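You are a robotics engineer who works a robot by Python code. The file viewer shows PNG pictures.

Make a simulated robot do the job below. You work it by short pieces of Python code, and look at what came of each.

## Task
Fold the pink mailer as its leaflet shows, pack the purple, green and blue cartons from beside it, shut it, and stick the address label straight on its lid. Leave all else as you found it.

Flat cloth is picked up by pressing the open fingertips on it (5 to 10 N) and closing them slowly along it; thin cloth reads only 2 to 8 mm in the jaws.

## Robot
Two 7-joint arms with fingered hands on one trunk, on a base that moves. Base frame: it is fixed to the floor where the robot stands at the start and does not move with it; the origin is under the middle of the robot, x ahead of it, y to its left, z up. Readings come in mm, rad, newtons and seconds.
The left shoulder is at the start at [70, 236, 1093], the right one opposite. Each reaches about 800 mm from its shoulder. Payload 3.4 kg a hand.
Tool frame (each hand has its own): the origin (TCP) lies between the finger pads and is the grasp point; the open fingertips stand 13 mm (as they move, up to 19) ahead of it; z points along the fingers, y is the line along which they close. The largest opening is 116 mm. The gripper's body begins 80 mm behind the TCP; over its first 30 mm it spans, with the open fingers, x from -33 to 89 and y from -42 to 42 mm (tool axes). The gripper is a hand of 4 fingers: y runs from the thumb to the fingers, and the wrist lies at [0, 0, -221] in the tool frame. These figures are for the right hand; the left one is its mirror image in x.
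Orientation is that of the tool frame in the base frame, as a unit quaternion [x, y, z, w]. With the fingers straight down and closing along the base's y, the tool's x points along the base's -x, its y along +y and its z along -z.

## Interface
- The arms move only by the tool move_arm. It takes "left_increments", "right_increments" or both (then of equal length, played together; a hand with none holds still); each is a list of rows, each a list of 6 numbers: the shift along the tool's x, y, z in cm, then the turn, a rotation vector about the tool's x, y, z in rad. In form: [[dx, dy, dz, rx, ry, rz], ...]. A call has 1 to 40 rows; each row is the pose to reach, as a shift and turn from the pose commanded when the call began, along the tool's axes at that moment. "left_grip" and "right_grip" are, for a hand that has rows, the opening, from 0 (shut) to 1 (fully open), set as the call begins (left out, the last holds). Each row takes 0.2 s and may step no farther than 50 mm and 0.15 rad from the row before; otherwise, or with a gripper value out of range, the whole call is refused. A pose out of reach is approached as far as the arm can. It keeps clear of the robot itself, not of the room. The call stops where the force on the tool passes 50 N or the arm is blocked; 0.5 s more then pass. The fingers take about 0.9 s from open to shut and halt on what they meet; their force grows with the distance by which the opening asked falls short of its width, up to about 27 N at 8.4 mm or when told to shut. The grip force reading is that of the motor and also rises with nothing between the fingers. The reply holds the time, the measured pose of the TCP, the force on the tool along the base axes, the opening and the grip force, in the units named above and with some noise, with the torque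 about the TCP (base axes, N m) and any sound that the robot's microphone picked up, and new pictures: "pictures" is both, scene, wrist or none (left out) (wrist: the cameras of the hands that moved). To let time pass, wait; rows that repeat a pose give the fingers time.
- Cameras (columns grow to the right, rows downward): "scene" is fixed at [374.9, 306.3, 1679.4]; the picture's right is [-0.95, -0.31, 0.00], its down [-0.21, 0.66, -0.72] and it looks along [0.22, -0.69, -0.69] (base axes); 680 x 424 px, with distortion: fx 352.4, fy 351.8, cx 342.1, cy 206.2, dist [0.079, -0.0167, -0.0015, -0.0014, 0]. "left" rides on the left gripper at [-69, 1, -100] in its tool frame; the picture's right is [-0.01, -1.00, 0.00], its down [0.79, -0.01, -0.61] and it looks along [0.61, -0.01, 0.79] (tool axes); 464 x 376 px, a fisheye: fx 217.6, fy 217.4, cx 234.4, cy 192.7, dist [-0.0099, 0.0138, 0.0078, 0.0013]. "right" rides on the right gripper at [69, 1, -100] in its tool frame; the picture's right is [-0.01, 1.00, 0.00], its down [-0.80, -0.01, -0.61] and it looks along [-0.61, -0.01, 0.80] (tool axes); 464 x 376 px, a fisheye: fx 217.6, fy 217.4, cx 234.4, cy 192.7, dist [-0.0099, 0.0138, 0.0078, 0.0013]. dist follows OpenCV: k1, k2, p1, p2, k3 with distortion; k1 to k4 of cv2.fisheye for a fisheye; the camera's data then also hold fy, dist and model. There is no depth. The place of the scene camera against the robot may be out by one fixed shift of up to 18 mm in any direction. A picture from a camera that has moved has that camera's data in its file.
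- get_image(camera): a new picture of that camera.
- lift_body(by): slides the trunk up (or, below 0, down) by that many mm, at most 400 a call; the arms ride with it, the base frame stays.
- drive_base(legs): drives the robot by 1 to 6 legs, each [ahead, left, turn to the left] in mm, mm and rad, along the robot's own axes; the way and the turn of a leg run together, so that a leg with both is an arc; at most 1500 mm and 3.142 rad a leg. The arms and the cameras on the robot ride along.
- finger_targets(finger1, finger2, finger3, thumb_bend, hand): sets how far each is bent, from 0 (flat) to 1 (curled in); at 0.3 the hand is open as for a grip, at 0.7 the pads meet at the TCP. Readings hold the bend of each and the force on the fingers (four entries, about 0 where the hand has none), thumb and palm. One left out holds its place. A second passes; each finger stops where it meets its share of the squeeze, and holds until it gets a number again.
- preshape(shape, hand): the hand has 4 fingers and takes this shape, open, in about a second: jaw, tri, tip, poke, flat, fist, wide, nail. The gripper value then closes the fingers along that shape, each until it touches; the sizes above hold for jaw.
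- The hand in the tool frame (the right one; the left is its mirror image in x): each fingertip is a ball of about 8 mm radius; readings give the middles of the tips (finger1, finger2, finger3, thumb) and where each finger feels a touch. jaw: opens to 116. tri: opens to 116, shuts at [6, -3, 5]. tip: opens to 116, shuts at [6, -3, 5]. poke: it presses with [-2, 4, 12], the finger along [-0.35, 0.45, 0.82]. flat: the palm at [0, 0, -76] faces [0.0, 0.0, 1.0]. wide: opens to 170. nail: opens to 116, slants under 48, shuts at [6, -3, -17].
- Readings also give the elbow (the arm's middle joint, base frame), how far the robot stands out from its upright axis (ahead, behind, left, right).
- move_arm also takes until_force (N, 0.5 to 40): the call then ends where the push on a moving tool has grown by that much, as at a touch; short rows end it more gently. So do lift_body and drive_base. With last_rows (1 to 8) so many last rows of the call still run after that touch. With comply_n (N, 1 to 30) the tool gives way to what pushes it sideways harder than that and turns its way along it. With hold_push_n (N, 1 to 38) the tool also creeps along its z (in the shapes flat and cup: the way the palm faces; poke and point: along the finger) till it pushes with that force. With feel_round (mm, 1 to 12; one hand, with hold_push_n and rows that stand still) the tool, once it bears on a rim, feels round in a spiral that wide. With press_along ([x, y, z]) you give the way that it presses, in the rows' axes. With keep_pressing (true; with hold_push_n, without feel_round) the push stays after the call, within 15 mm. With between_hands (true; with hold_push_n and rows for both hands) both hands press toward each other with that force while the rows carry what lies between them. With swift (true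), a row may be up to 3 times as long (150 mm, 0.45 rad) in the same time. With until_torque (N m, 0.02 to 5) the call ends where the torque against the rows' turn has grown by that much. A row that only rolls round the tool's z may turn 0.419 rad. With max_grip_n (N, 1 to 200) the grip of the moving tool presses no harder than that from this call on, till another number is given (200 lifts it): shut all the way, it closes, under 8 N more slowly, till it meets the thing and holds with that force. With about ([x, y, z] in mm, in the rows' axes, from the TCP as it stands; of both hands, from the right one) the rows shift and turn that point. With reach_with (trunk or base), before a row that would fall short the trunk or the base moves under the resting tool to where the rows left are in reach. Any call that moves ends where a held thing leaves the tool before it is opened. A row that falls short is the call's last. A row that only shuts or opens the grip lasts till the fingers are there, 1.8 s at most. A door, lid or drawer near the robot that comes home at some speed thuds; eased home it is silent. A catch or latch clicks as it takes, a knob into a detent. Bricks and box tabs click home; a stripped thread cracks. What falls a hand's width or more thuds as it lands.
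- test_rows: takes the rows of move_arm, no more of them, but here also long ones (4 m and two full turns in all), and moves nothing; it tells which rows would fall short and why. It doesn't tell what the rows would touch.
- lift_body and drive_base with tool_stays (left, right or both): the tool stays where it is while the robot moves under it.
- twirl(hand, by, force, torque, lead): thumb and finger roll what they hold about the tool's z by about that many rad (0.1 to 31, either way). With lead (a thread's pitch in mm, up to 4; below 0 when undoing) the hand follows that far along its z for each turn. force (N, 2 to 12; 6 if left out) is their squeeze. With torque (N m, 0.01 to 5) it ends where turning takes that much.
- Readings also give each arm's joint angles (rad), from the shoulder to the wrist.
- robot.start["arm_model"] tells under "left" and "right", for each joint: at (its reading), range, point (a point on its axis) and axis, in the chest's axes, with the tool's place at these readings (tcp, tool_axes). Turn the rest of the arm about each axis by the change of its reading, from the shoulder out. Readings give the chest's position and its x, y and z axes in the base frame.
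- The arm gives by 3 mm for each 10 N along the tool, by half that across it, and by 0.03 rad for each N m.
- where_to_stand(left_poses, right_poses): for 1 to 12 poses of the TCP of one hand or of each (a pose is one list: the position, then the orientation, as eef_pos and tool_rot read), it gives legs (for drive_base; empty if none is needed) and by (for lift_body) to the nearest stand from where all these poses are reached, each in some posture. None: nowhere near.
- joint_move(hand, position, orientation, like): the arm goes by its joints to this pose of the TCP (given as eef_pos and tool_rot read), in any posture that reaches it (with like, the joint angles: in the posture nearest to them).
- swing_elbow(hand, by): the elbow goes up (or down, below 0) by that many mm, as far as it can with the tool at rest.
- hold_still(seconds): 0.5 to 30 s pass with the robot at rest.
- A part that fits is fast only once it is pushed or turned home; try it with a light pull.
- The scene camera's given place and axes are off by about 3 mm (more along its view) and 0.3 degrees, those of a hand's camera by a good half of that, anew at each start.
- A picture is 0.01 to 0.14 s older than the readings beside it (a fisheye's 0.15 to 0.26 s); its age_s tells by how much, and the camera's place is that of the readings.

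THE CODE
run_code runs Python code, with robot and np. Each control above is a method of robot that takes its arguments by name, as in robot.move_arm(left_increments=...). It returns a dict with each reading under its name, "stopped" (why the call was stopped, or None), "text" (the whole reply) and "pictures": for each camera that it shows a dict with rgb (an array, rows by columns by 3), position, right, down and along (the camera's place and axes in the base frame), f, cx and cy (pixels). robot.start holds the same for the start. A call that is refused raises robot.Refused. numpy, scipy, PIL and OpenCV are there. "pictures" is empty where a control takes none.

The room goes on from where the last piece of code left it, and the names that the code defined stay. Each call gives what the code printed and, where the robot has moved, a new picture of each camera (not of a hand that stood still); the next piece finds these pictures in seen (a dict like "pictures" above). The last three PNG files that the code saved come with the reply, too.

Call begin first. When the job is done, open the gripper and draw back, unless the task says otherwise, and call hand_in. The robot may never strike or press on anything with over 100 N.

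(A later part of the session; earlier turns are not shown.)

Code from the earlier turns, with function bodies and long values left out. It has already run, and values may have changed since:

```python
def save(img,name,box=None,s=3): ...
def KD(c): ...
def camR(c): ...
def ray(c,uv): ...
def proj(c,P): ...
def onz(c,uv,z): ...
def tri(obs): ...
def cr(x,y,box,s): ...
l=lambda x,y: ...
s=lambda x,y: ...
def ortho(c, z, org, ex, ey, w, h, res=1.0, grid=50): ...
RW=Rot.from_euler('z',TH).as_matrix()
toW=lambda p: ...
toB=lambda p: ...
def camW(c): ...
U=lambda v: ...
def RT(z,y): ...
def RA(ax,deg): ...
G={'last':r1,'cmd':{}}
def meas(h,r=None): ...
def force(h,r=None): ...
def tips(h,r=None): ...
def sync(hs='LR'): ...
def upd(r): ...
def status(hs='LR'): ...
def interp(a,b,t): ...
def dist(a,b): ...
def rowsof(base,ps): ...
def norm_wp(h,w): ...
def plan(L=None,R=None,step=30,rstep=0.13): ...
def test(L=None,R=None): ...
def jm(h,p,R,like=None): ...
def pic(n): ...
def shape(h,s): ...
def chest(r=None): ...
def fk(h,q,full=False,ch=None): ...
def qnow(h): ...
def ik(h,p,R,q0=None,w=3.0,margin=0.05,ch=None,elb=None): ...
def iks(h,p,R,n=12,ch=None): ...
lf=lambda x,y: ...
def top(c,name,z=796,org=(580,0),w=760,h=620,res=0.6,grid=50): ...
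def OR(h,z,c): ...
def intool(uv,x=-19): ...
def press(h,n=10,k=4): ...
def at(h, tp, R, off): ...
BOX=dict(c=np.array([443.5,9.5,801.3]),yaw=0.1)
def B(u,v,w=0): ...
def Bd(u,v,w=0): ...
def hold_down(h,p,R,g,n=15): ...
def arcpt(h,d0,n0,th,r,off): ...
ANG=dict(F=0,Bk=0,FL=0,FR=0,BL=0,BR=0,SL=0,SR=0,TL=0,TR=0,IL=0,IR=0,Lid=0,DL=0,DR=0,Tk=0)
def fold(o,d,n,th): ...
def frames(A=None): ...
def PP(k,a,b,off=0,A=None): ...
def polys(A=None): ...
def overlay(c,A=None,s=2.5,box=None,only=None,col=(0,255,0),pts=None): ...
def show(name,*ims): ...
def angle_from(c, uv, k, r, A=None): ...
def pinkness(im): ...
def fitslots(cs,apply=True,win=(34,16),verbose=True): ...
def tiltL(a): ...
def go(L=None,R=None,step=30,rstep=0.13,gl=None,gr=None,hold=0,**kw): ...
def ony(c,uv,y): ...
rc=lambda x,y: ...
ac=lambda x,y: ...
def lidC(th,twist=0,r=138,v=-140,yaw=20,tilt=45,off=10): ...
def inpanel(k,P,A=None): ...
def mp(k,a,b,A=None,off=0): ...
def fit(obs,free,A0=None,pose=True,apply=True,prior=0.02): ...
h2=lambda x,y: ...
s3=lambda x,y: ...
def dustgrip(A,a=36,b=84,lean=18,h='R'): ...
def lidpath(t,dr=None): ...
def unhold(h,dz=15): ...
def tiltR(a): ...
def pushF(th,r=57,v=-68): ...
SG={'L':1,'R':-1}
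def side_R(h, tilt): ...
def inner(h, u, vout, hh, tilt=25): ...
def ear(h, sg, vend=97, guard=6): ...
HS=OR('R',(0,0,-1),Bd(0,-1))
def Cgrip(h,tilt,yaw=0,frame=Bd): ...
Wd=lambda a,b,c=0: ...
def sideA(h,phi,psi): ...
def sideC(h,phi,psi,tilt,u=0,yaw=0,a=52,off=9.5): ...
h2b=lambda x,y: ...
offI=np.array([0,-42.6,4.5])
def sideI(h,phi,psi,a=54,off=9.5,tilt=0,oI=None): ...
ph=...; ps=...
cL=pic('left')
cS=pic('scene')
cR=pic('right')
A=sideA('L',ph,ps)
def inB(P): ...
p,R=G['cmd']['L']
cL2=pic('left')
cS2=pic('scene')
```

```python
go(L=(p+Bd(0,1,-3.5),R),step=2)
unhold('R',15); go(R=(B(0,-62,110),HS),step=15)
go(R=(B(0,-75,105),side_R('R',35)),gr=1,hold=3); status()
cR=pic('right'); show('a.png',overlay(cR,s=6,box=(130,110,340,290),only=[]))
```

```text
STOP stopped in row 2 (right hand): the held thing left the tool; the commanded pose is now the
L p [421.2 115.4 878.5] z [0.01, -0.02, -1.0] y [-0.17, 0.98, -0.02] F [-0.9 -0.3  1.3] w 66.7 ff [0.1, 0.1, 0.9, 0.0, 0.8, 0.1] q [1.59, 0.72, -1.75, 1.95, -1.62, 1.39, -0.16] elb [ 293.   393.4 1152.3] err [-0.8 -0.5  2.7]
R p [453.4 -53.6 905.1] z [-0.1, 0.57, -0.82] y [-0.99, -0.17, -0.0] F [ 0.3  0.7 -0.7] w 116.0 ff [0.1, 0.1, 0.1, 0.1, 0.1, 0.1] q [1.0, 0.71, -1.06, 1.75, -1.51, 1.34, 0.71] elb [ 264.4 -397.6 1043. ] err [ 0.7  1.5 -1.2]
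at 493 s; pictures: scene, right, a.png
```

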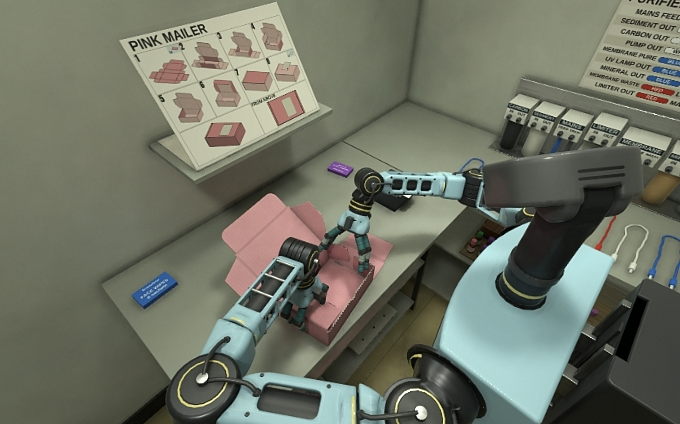

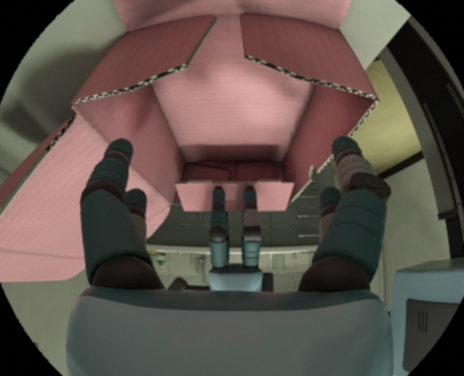

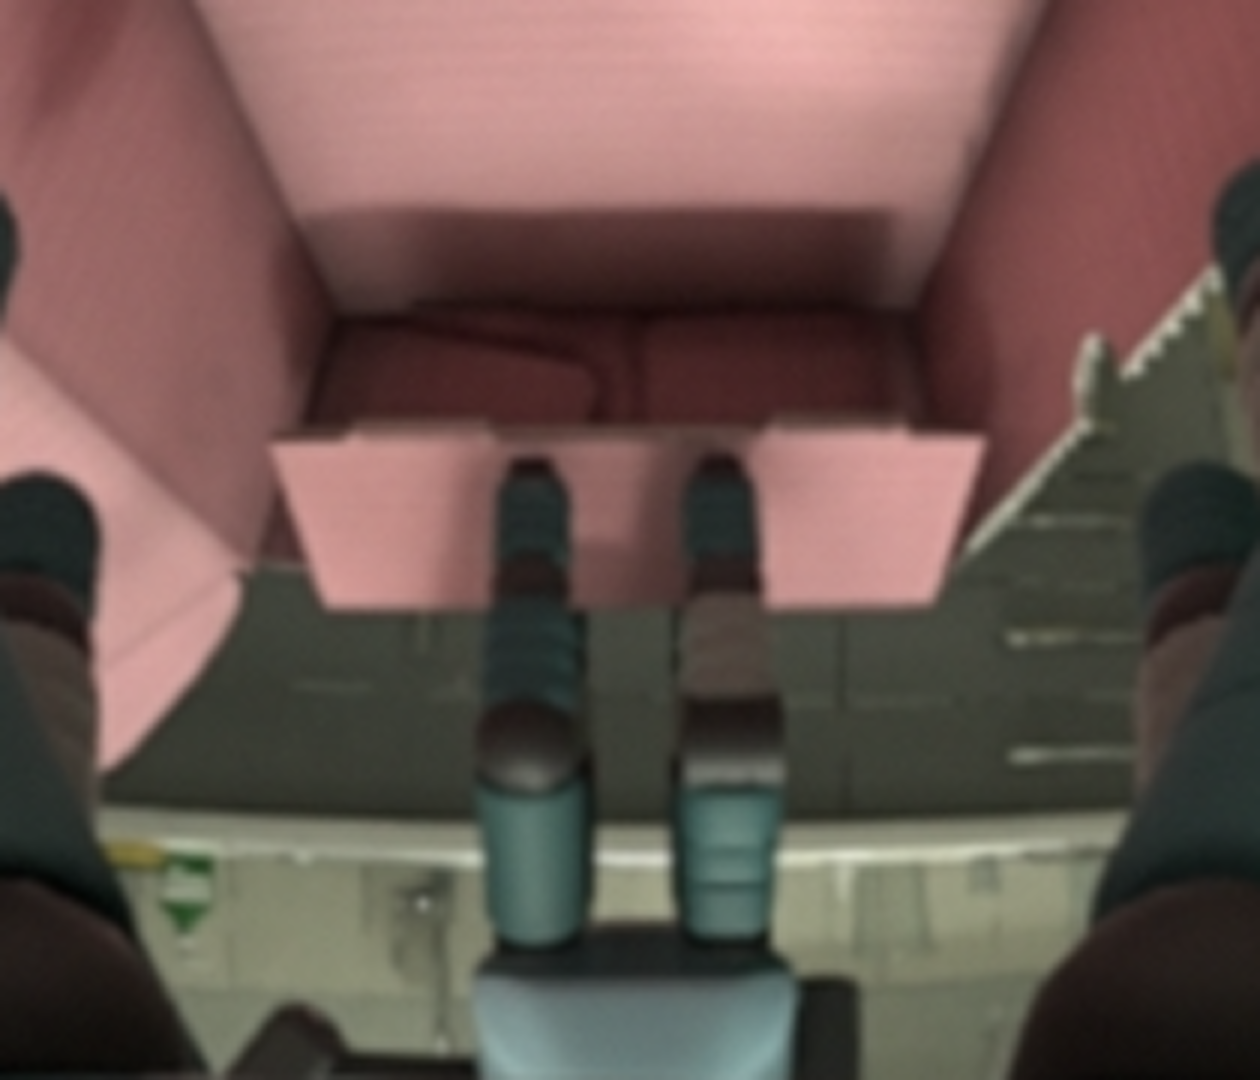

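```python
z6=lambda x,y:cr(x,y,(130,110),6)
obs=[(cR,z6(330,314),('base',76.3,116,1.2)),(cR,z6(920,310),('base',-76.3,116,1.2)),(cR,z6(243,565),('Bk',74.5,116)),(cR,z6(272,440),('IL',71.5,71.5)),(cR,z6(986,437),('IL',71.5,-71.5)),(cR,z6(327,607),('IL',0,73,-1.2)),(cR,z6(935,604),('IL',0,-73,-1.2)),(cR,z6(1095,378),('F',66,0)),(cR,(73,104),('Bk',74.5,-116)),(cR,(378,100),('F',72.5,-116))]
fit(obs,['Bk','F','SL','TL','IL'],dict(SL=90,TL=10,IL=90),apply=False)
A=dict(SL=90,TL=10,IL=92,BL=88,FL=90)
show('a.png',overlay(cR,A,s=3.5,box=(40,0,420,290)))
```

```text
{'Bk': 77.3, 'F': 93.6, 'SL': 85.8, 'TL': 54.9, 'IL': 53.3} [438.6  16.7 801.3] 8.28 res [1.1 2.1 4.4 0.6 1.8 0.2 2.  1.2 2.3 0.8]
at 493 s; pictures: a.png
```

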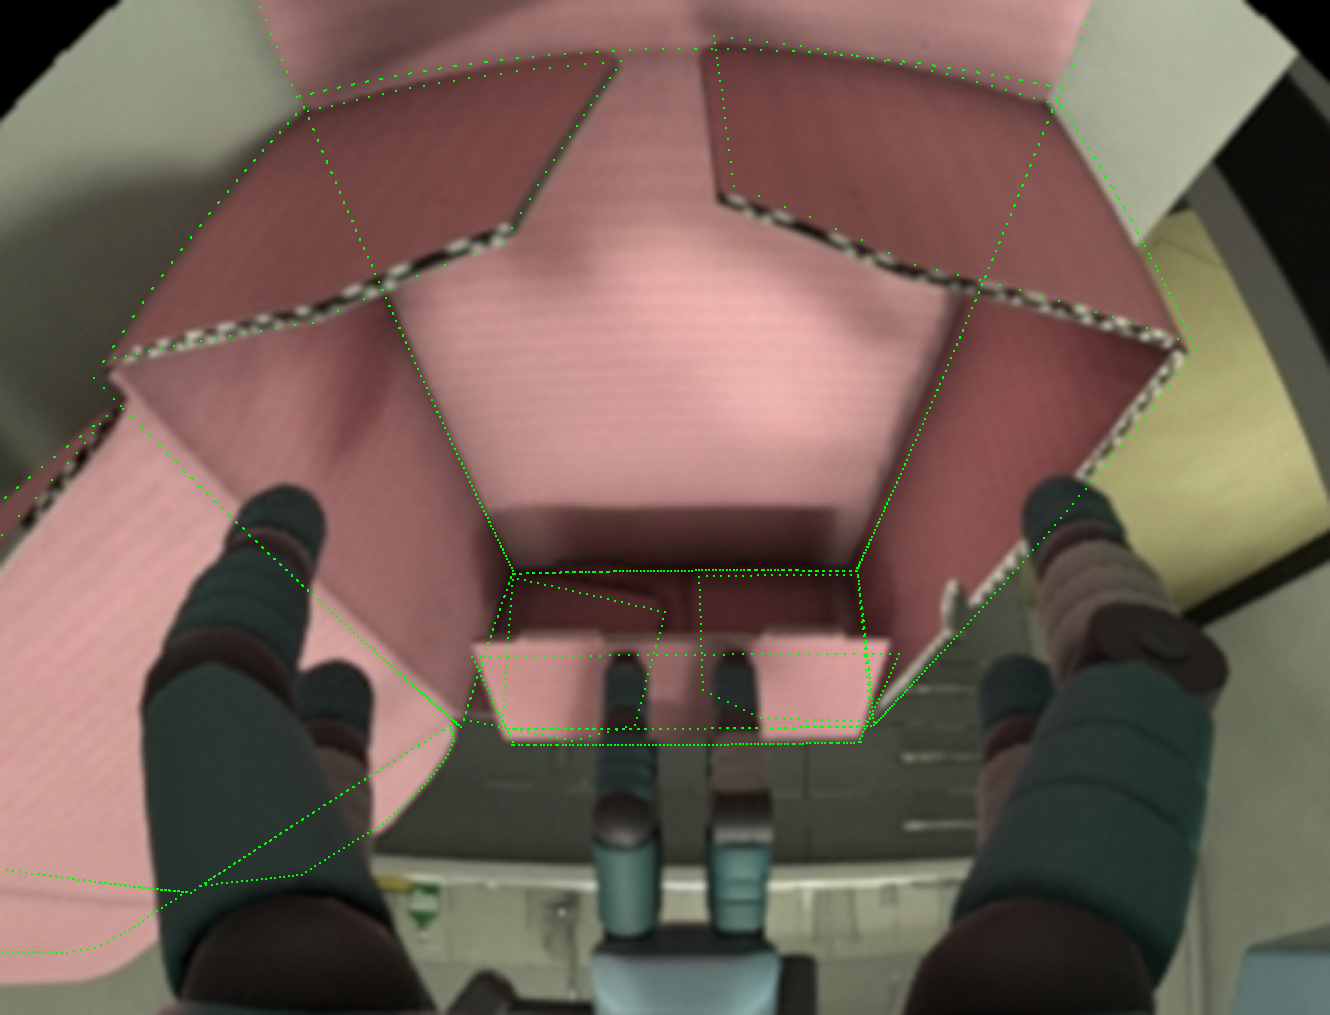

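```python
cL=pic('left'); cS=pic('scene')
def avg(n,k=4):
    cs=[pic(n) for i in range(k)]; c=dict(cs[0]); c['rgb']=np.mean([x['rgb'] for x in cs],0).round().astype(np.uint8)
    c['position']=np.mean([x['position'] for x in cs],0)
    for a in('right','down','along'): c[a]=U(np.mean([x[a] for x in cs],0))
    return c
cL=avg('left'); cS=avg('scene')
show('a.png',overlay(cL,s=4,box=(170,0,464,290),only=[]))
show('b.png',overlay(cS,s=10,box=(270,270,390,355),only=[]))
```

```text
at 493 s; pictures: a.png, b.png
```

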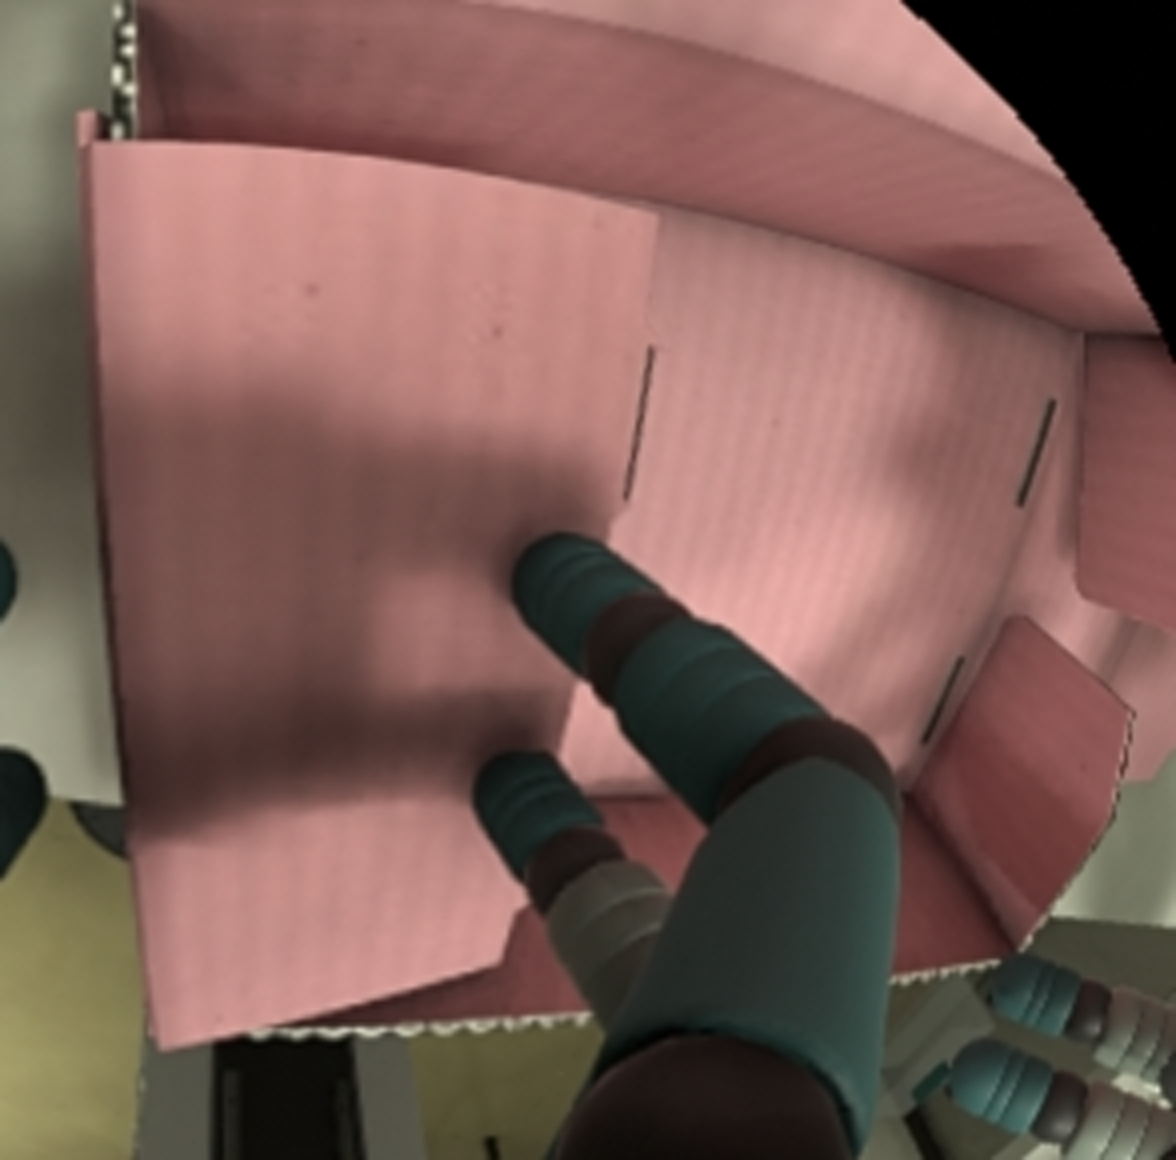

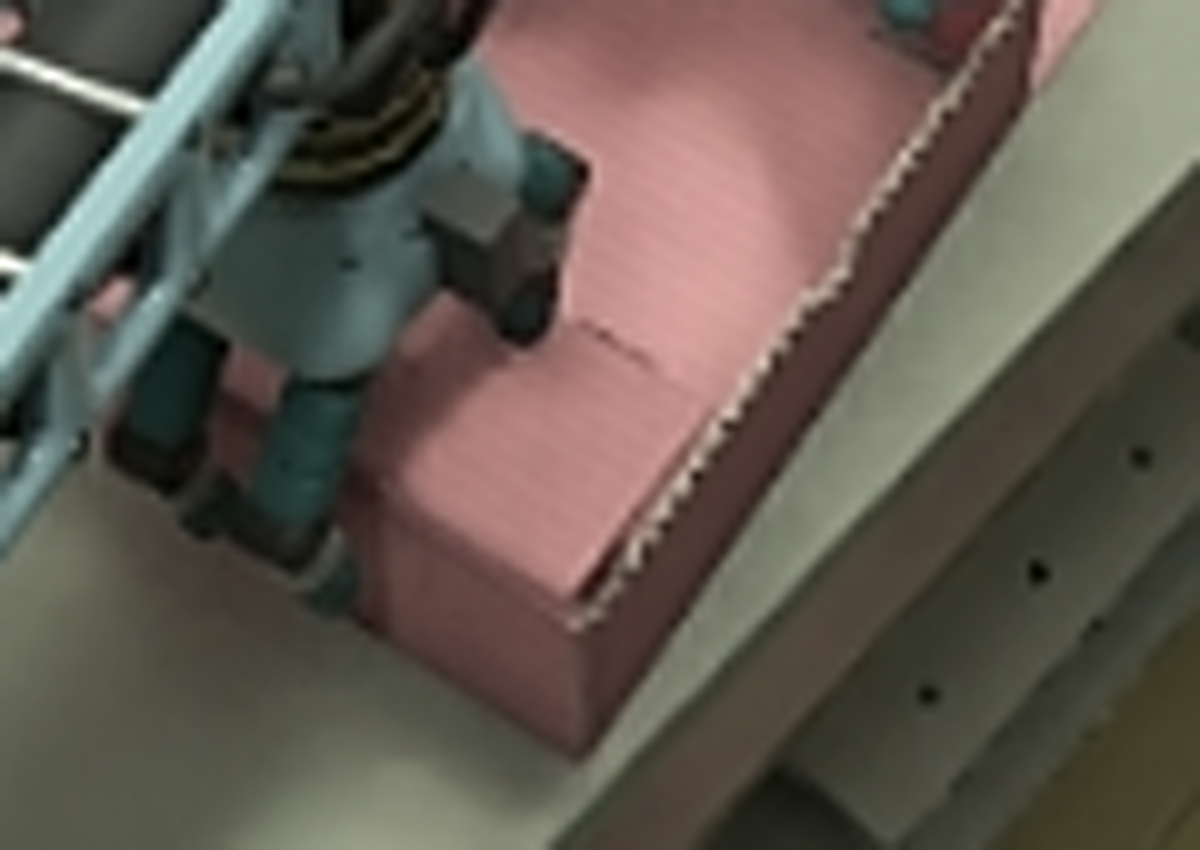

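```python
BOX['c'][:2]=(439.2,17.8); BOX['yaw']=9.1; ANG.update(Bk=77.3,F=92,BR=82)
sync('L'); p,R=G['cmd']['L']; go(L=(p+Bd(0,3,9),R),step=4)
def eargrip(A,h='R',a=44,b=42,lean=10):
    o,d,n,e=frames(A)['B'+h]; z=-e*np.cos(np.radians(lean))-d*np.sin(np.radians(lean)); R=OR(h,z,d)
    return (o+d*a+e*b-R[:,2]*4,R)
P=eargrip({}); print(P[0],P[1][:,2])
wp=[(B(0,-110,130),side_R('R',10)),(B(25,-122,130),OR('R',(0,0,-1),Bd(-1,-0.8))),(P[0]-P[1][:,2]*65,P[1])]
test(R=wp+[P,eargrip(dict(Bk=91,BR=86))])
go(R=wp,gr=0.35,hold=1); r=go(R=P,step=8,hold=2,until_force=2.5); status()
cR=pic('right'); show('a.png',overlay(cR,s=2))
```

```text
[502.4 -96.2 855.8] [-0.1  0.  -1. ]
every row is in reach
right fingertips at the last pose, as now bent (base frame): [[573.0, -265.0, 837.0], [610.0, -272.0, 845.0], [584.0, -401.0, 845.0], [548.0, -394.0, 838.0]]
L p [422.1 119.3 884.9] z [0.01, -0.02, -1.0] y [-0.17, 0.98, -0.02] F [ 0.1 -0.   0.8] w 66.9 ff [0.0, 0.0, 0.5, 0.0, 0.2, 0.1] q [1.6, 0.73, -1.74, 1.96, -1.61, 1.4, -0.16] elb [ 291.4  395.  1152.5] err [ 1.3  0.9 -2.6]
R p [503.3 -94.2 855.4] z [-0.05, 0.02, -1.0] y [-0.29, 0.96, 0.03] F [-0.5  0.6  0.3] w 39.9 ff [0.0, 0.0, 0.0, 0.0, 0.0, 0.0] q [1.19, 0.44, -1.26, 1.45, -1.88, 1.67, 2.22] elb [ 310.  -326.1 1060.5] err [ 0.8  2.  -0.4]
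at 502 s; pictures: scene, right, left, a.png
```

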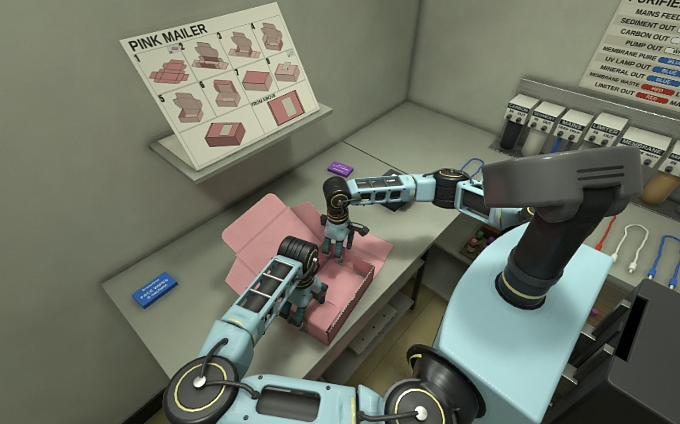

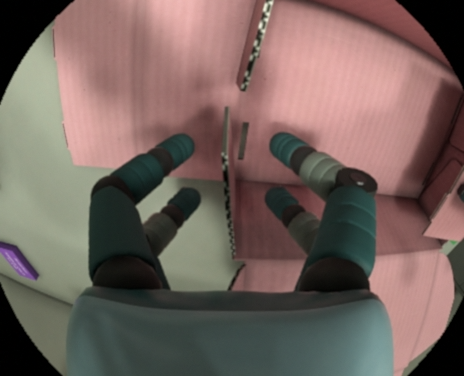

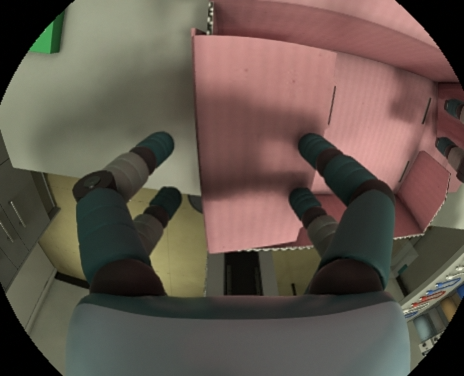

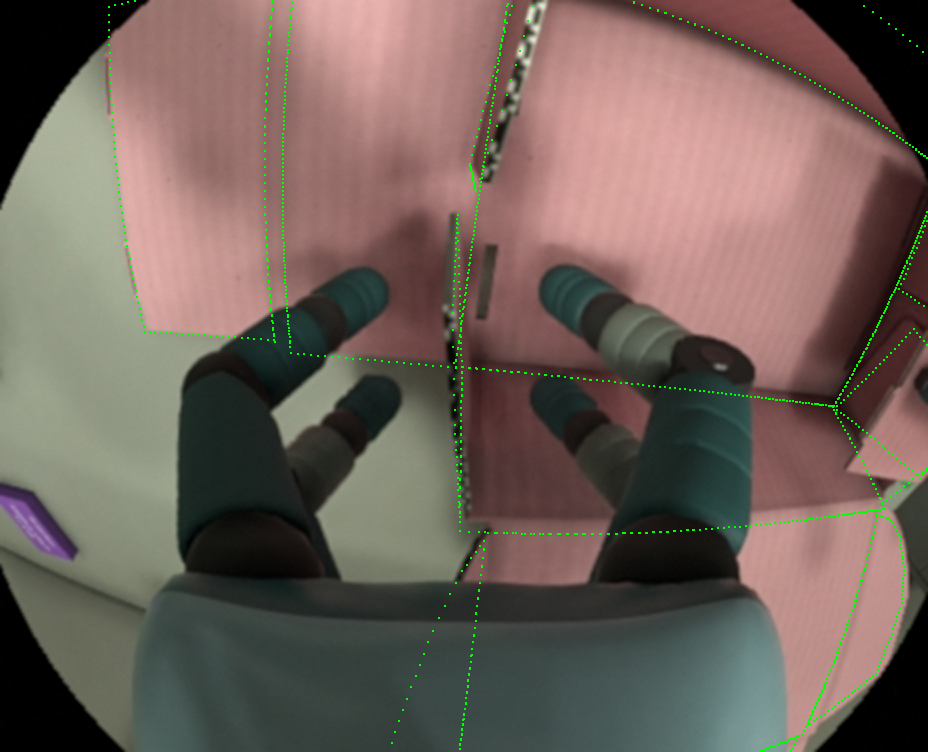

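```python
go(R=G['cmd']['R'],gr=0,hold=4,max_grip_n=14); status('R')
for t in (82,86,90):
    go(R=eargrip(dict(Bk=t,BR=82+(t-77)*0.3)),step=4,rstep=0.04,hold=1); print(t,force('R'),force('L'))
c1=pic('left')
for ph,ps in((91,50),(91,56),(91,62),(91,68)):
    r=go(L=sideI('L',ph,ps),step=5,hold=1,until_force=9); print(ph,ps,force('L'),force('R'),G['last']['left_finger forces'],G['last'].get('left_touch'))
    if r['stopped']: break
cL=pic('left'); A={**sideA('L',ph,ps),'Bk':90}; show('a.png',overlay(c1,A,s=2,only=['Bk']),overlay(cL,A,s=2))
```

```text
R p [503.3 -94.2 855.2] z [-0.05, 0.02, -1.0] y [-0.29, 0.96, 0.03] F [0.3 0.8 0.2] w 0.2 ff [14.2, 11.4, 11.3, 0.0, 13.9, 0.0] q [1.19, 0.44, -1.26, 1.45, -1.88, 1.67, 2.22] elb [ 310.  -326.1 1060.5] err [ 0.8  2.  -0.6]
82 [ 0.3 -0.1 -0.4] [0.7 0.2 0.9]
86 [-0.5 -0.3  0.5] [-0.2  0.5  0.4]
90 [ 0.6 -0.3  0.8] [0.1 0.3 0.7]
91 50 [-0.  -0.1  0.9] [ 0.7 -0.  -0.6] [0.1, 0.0, 0.4, 0.0, 0.4, 0.1] [None, None, [18.7, -40.0, 11.6], [-18.9, -40.2, 12.2]]
91 56 [0.9 0.4 0.3] [0.8 0.5 0. ] [0.1, 0.1, 0.6, 0.0, 0.6, 0.0] [None, None, [19.1, -38.7, 10.7], [-18.2, -39.4, 11.3]]
91 62 [ 0.2 -0.2 -0.6] [-0.1 -0.6  0.4] [0.0, 0.1, 1.2, 0.1, 0.1, 0.0] [None, None, [19.2, -32.5, 10.7], None]
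91 68 [ 0.4 -0.9  1.1] [-0.9 -0.2  0.3] [0.1, 0.0, 0.0, 0.1, 0.9, 0.1] [None, None, None, [-19.0, -37.8, 9.9]]
at 513 s; pictures: scene, right, left, a.png
```

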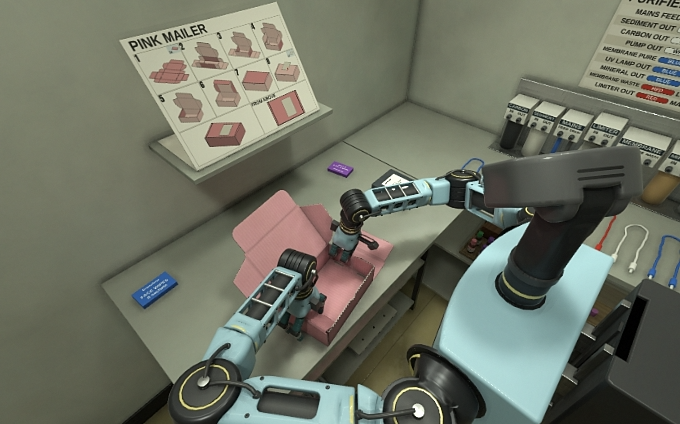

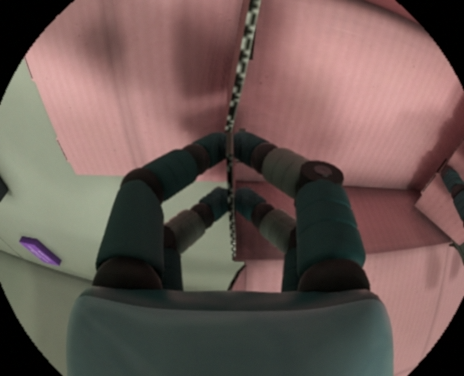

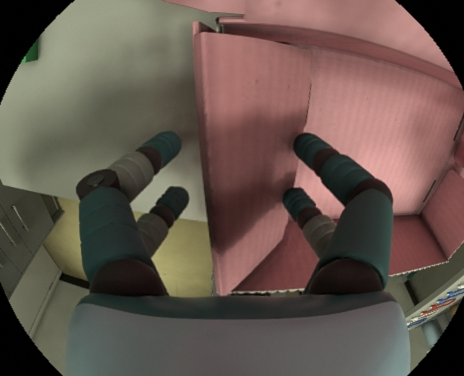

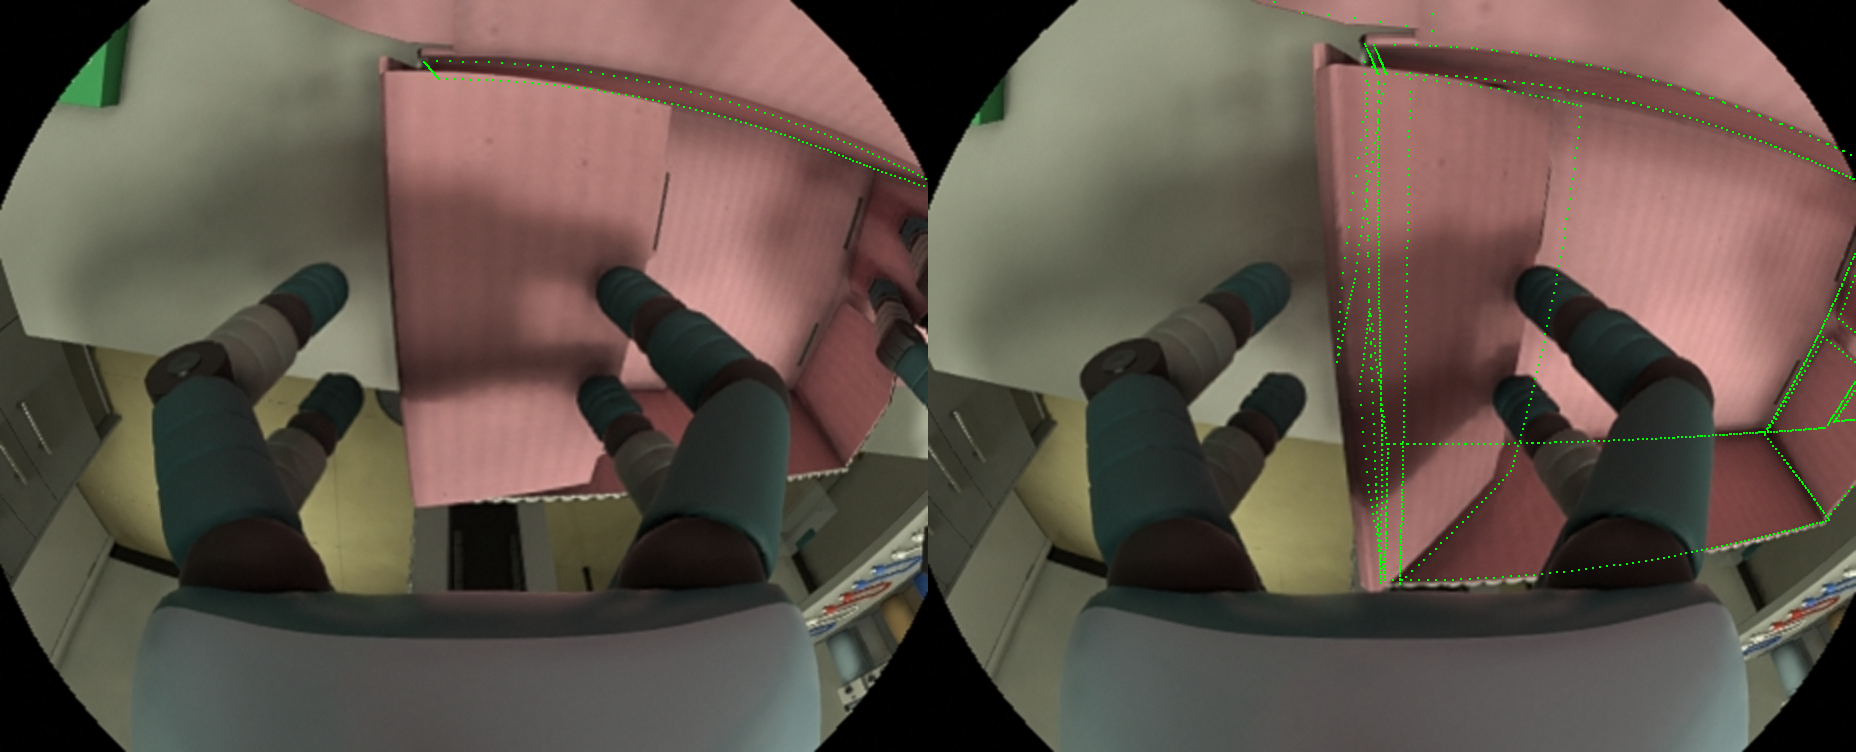

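```python
def across(h,vin,hh,vout=128.3):
    s_=vout-vin; return (B(0,SG[h]*(vin+vout)/2,hh+4.5),Cgrip(h,0)),max(0,(s_-16)/116)
print(inB(tips('L')[2]),inB(tips('L')[0]))
for vin,hh,vo in((70,47,140),(73,42,130),(79,35,128.5),(86,28,128.3),(93,23,128.3),(98,20,128.3)):
    P,g=across('L',vin,hh,vo)
    r=go(L=P,gl=g,step=4,hold=3,until_force=9,max_grip_n=12); print(vin,round(g,2),force('L'),force('R'),G['last']['left_finger forces'],inB(tips('L')[2]),inB(tips('L')[0]))
    if r['stopped'] or max(G['last']['left_finger forces'])>7: break
cL=pic('left'); cR=pic('right'); show('a.png',overlay(cL,s=2,only=[]),overlay(cR,s=2,only=[]))
```

```text
[-18.4  67.2  40.1] [ 18.8 152.4  39.4]
70 0.47 [0.5 0.6 2. ] [ 0.3 -1.  -0.6] [0.1, 0.6, 1.2, 0.1, 0.1, 0.0] [-18.7  78.3  46.8] [ 20.1 131.2  46.3]
   STOP stopped in row 5 (left hand): the held thing left the tool; the commanded pose is now the 
73 0.35 [ 0.2 -0.4  2.2] [-0.   0.3  0.7] [0.0, 0.0, 0.0, 0.0, 0.9, 0.0] [-17.9  72.9  42.1] [ 20.1 132.9  41.6]
at 516 s; pictures: scene, left, a.png
```

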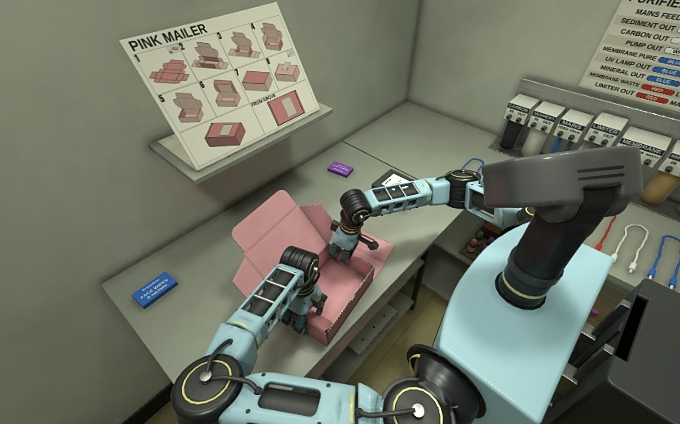

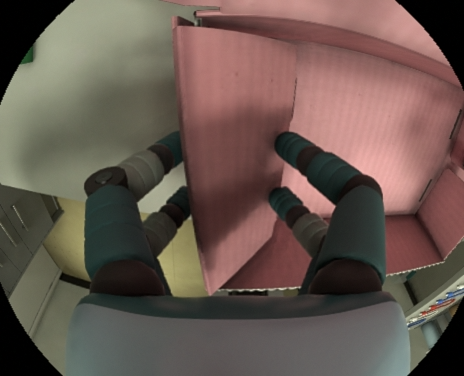

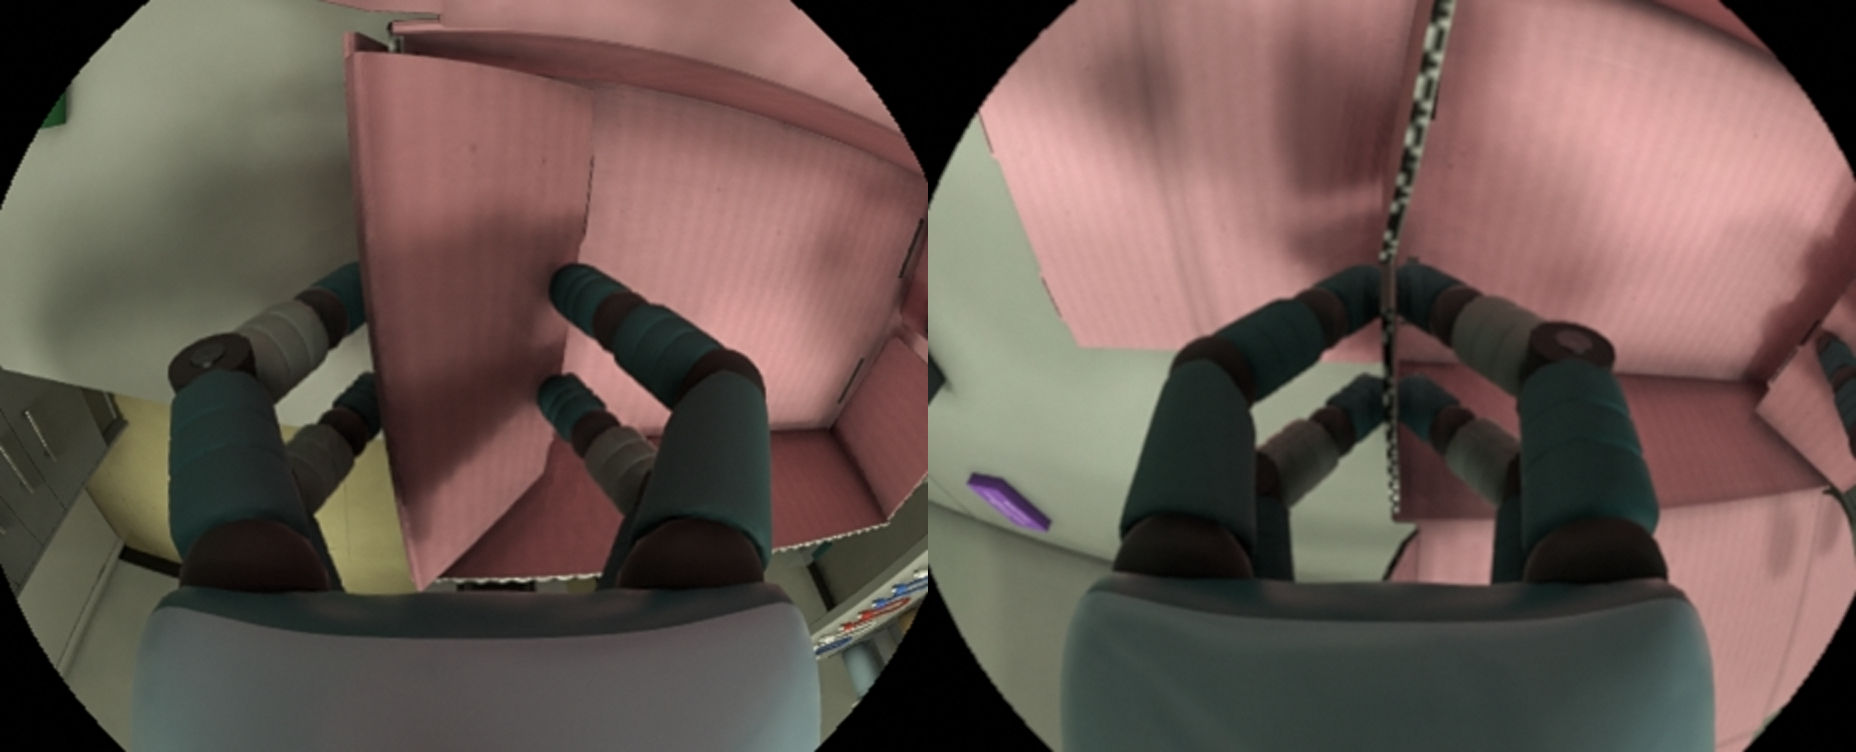

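```python
def gos(tries=3,**kw):
    for i in range(tries):
        r=go(**kw)
        if not r['stopped'] or 'held thing' not in r['stopped']: break
    return r
for vin,hh,vo in((79,39,128.5),(86,33,128.3),(92,28,128.3),(97,24,128.3)):
    P,g=across('L',vin,hh,vo)
    r=gos(L=P,gl=g,step=4,hold=3,until_force=9); print(vin,round(g,2),force('L'),force('R'),G['last']['left_finger forces'],inB(tips('L')[2]),inB(tips('L')[0]))
    if r['stopped'] or max(G['last']['left_finger forces'])>7: break
cL=pic('left'); cR=pic('right'); show('a.png',overlay(cL,s=2,only=[]),overlay(cR,s=2,only=[]))
```

```text
79 0.29 [-1.1  0.3  1.6] [ 0.8 -0.6  0. ] [1.1, 0.7, 0.5, 0.0, 0.9, 0.1] [-19.3  84.5  39.9] [ 18.3 125.2  39.7]
86 0.23 [-1.1  2.6  0.5] [ 0.1 -3.4 -0.7] [4.3, 3.6, 2.8, 0.0, 1.7, 0.0] [-20.2  92.2  34.5] [ 19.  123.3  35.4]
92 0.18 [ 1.  -0.6  4.5] [ 1.1 -2.6  0.2] [1.9, 1.6, 2.8, 0.0, 1.2, 0.1] [-20.2  94.   32.5] [ 17.  122.6  31.6]
97 0.13 [ 0.1 -0.7  9.3] [ 1.7 -1.2  0.3] [7.0, 6.0, 7.8, 0.1, 4.9, 0.0] [-19.3 100.5  28. ] [ 18.5 124.6  30.1]
at 522 s; pictures: scene, left, a.png
```

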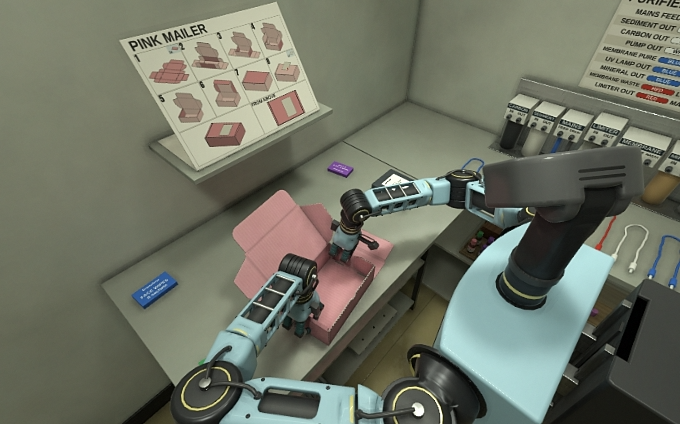

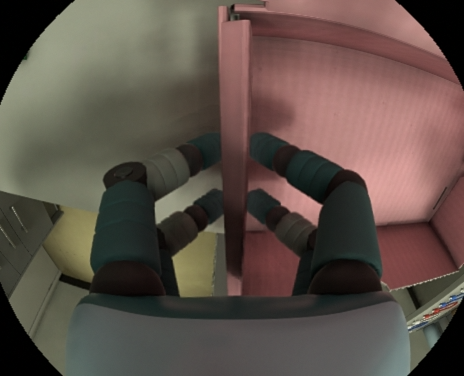

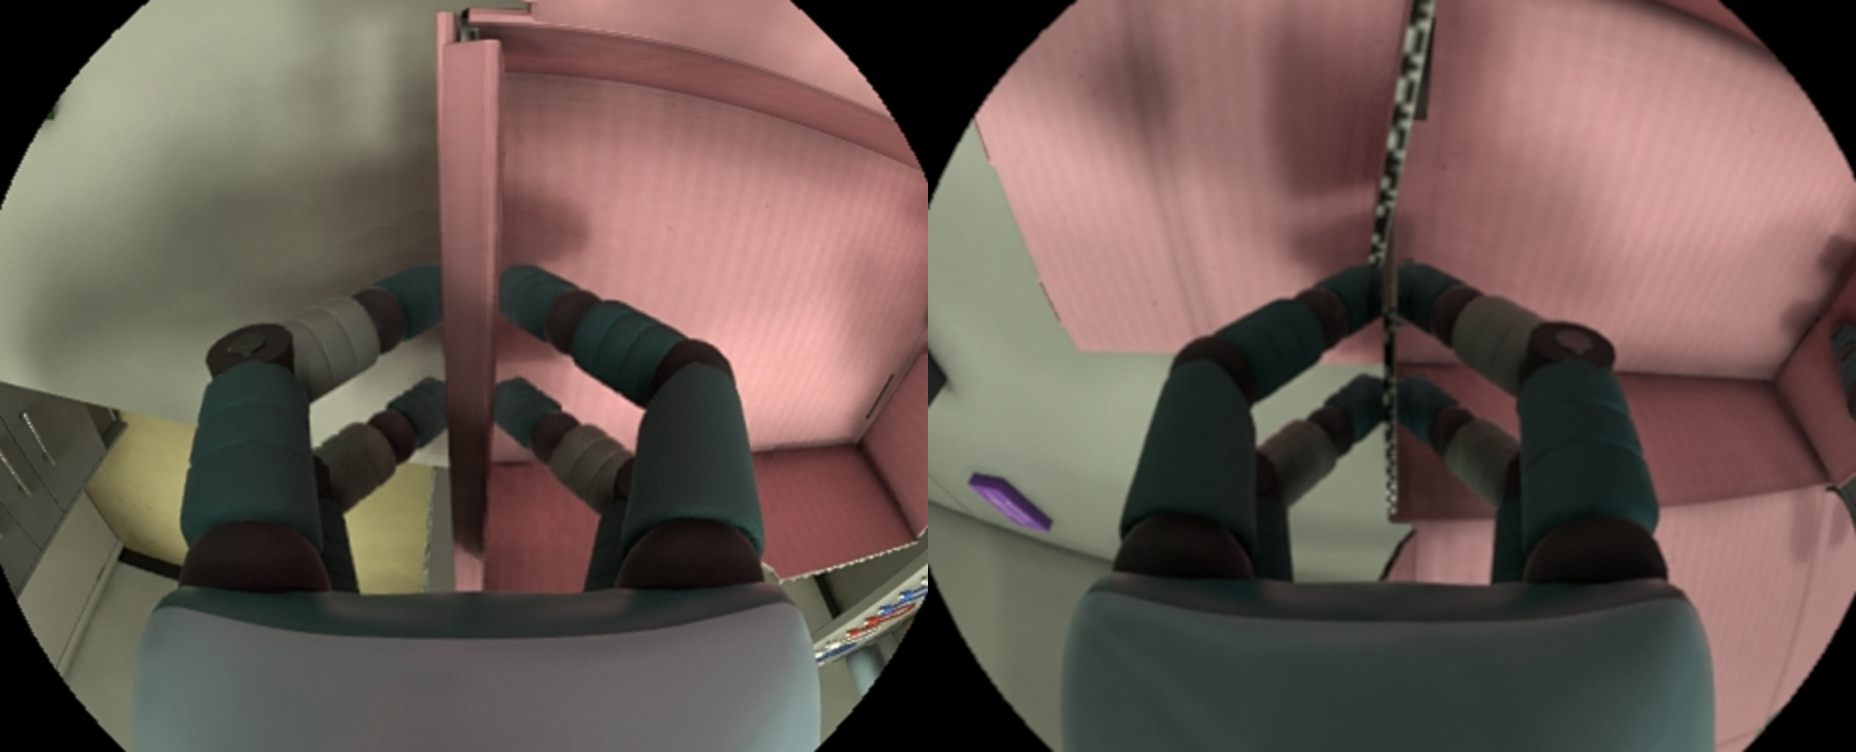

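```python
print([l for l in G['last']['text'].split('\n') if not l.startswith(('left_','right_'))])
sync('L'); p,R=G['cmd']['L']
r=gos(L=(p+np.array([0,0,4]),R),step=2,hold=1); print(force('L'),G['last']['left_finger forces'],G['last']['left_grip_width'])
r=gos(L=G['cmd']['L'],gl=0.0,hold=5,max_grip_n=25); print(force('L'),G['last']['left_finger forces'],G['last']['left_grip_width'],inB(tips('L')[2]),inB(tips('L')[0]))
print([l for l in G['last']['text'].split('\n') if not l.startswith(('left_','right_'))])
```

```text
['time: 522.3', "left joints allow a turn about the tool's z of: [2.793, -3.142]", 'trunk travel left (down, up): [-658.0, 282.0]', 'robot x, y, heading: [169.3, -45.8, -0.426]', 'stands out: [527.0, 263.0, 462.0, 430.0]', 'chest position: [168.9, -45.6, 1151.3]', 'chest axes: [[0.9104, -0.4137, -0.0023], [0.4137, 0.9104, 0.0004], [0.0019, -0.0013, 1.0]]']
[0.5 0.  2.6] [5.9, 5.5, 6.7, 0.1, 4.3, 0.0] 21.3
[-1.2  2.4 -0.5] [16.8, 16.0, 16.5, 0.0, 13.5, 0.0] 19.0 [-21.9 102.3  28.6] [ 17.  123.1  29.3]
['time: 524.4', "left joints allow a turn about the tool's z of: [2.793, -3.142]", 'trunk travel left (down, up): [-658.0, 282.0]', 'robot x, y, heading: [169.3, -45.8, -0.426]', 'stands out: [528.0, 263.0, 463.0, 429.0]', 'chest position: [168.6, -45.8, 1150.4]', 'chest axes: [[0.9104, -0.4137, -0.003], [0.4137, 0.9104, -0.0001], [0.0028, -0.0011, 1.0]]']
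at 524 s; pictures: scene
```

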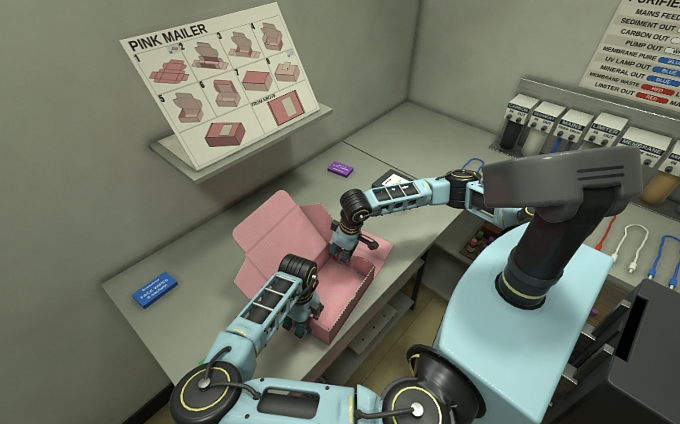

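```python
r=gos(L=G['cmd']['L'],gl=0.3,hold=5); print(force('L'),G['last']['left_finger forces'],G['last']['left_grip_width'],inB(tips('L')[2]),inB(tips('L')[0]))
cL=avg('left',3); cR=avg('right',3); show('a.png',overlay(cL,s=3,only=[],box=(100,0,380,300)),overlay(cR,s=6,only=[],box=(340,110,464,260)))
```

```text
[-0.5 -0.   1. ] [0.0, 0.0, 0.5, 0.0, 0.6, 0.1] 24.5 [-19.9  92.5  28.6] [ 17.1 131.2  28.4]
at 527 s; pictures: scene, left, a.png
```

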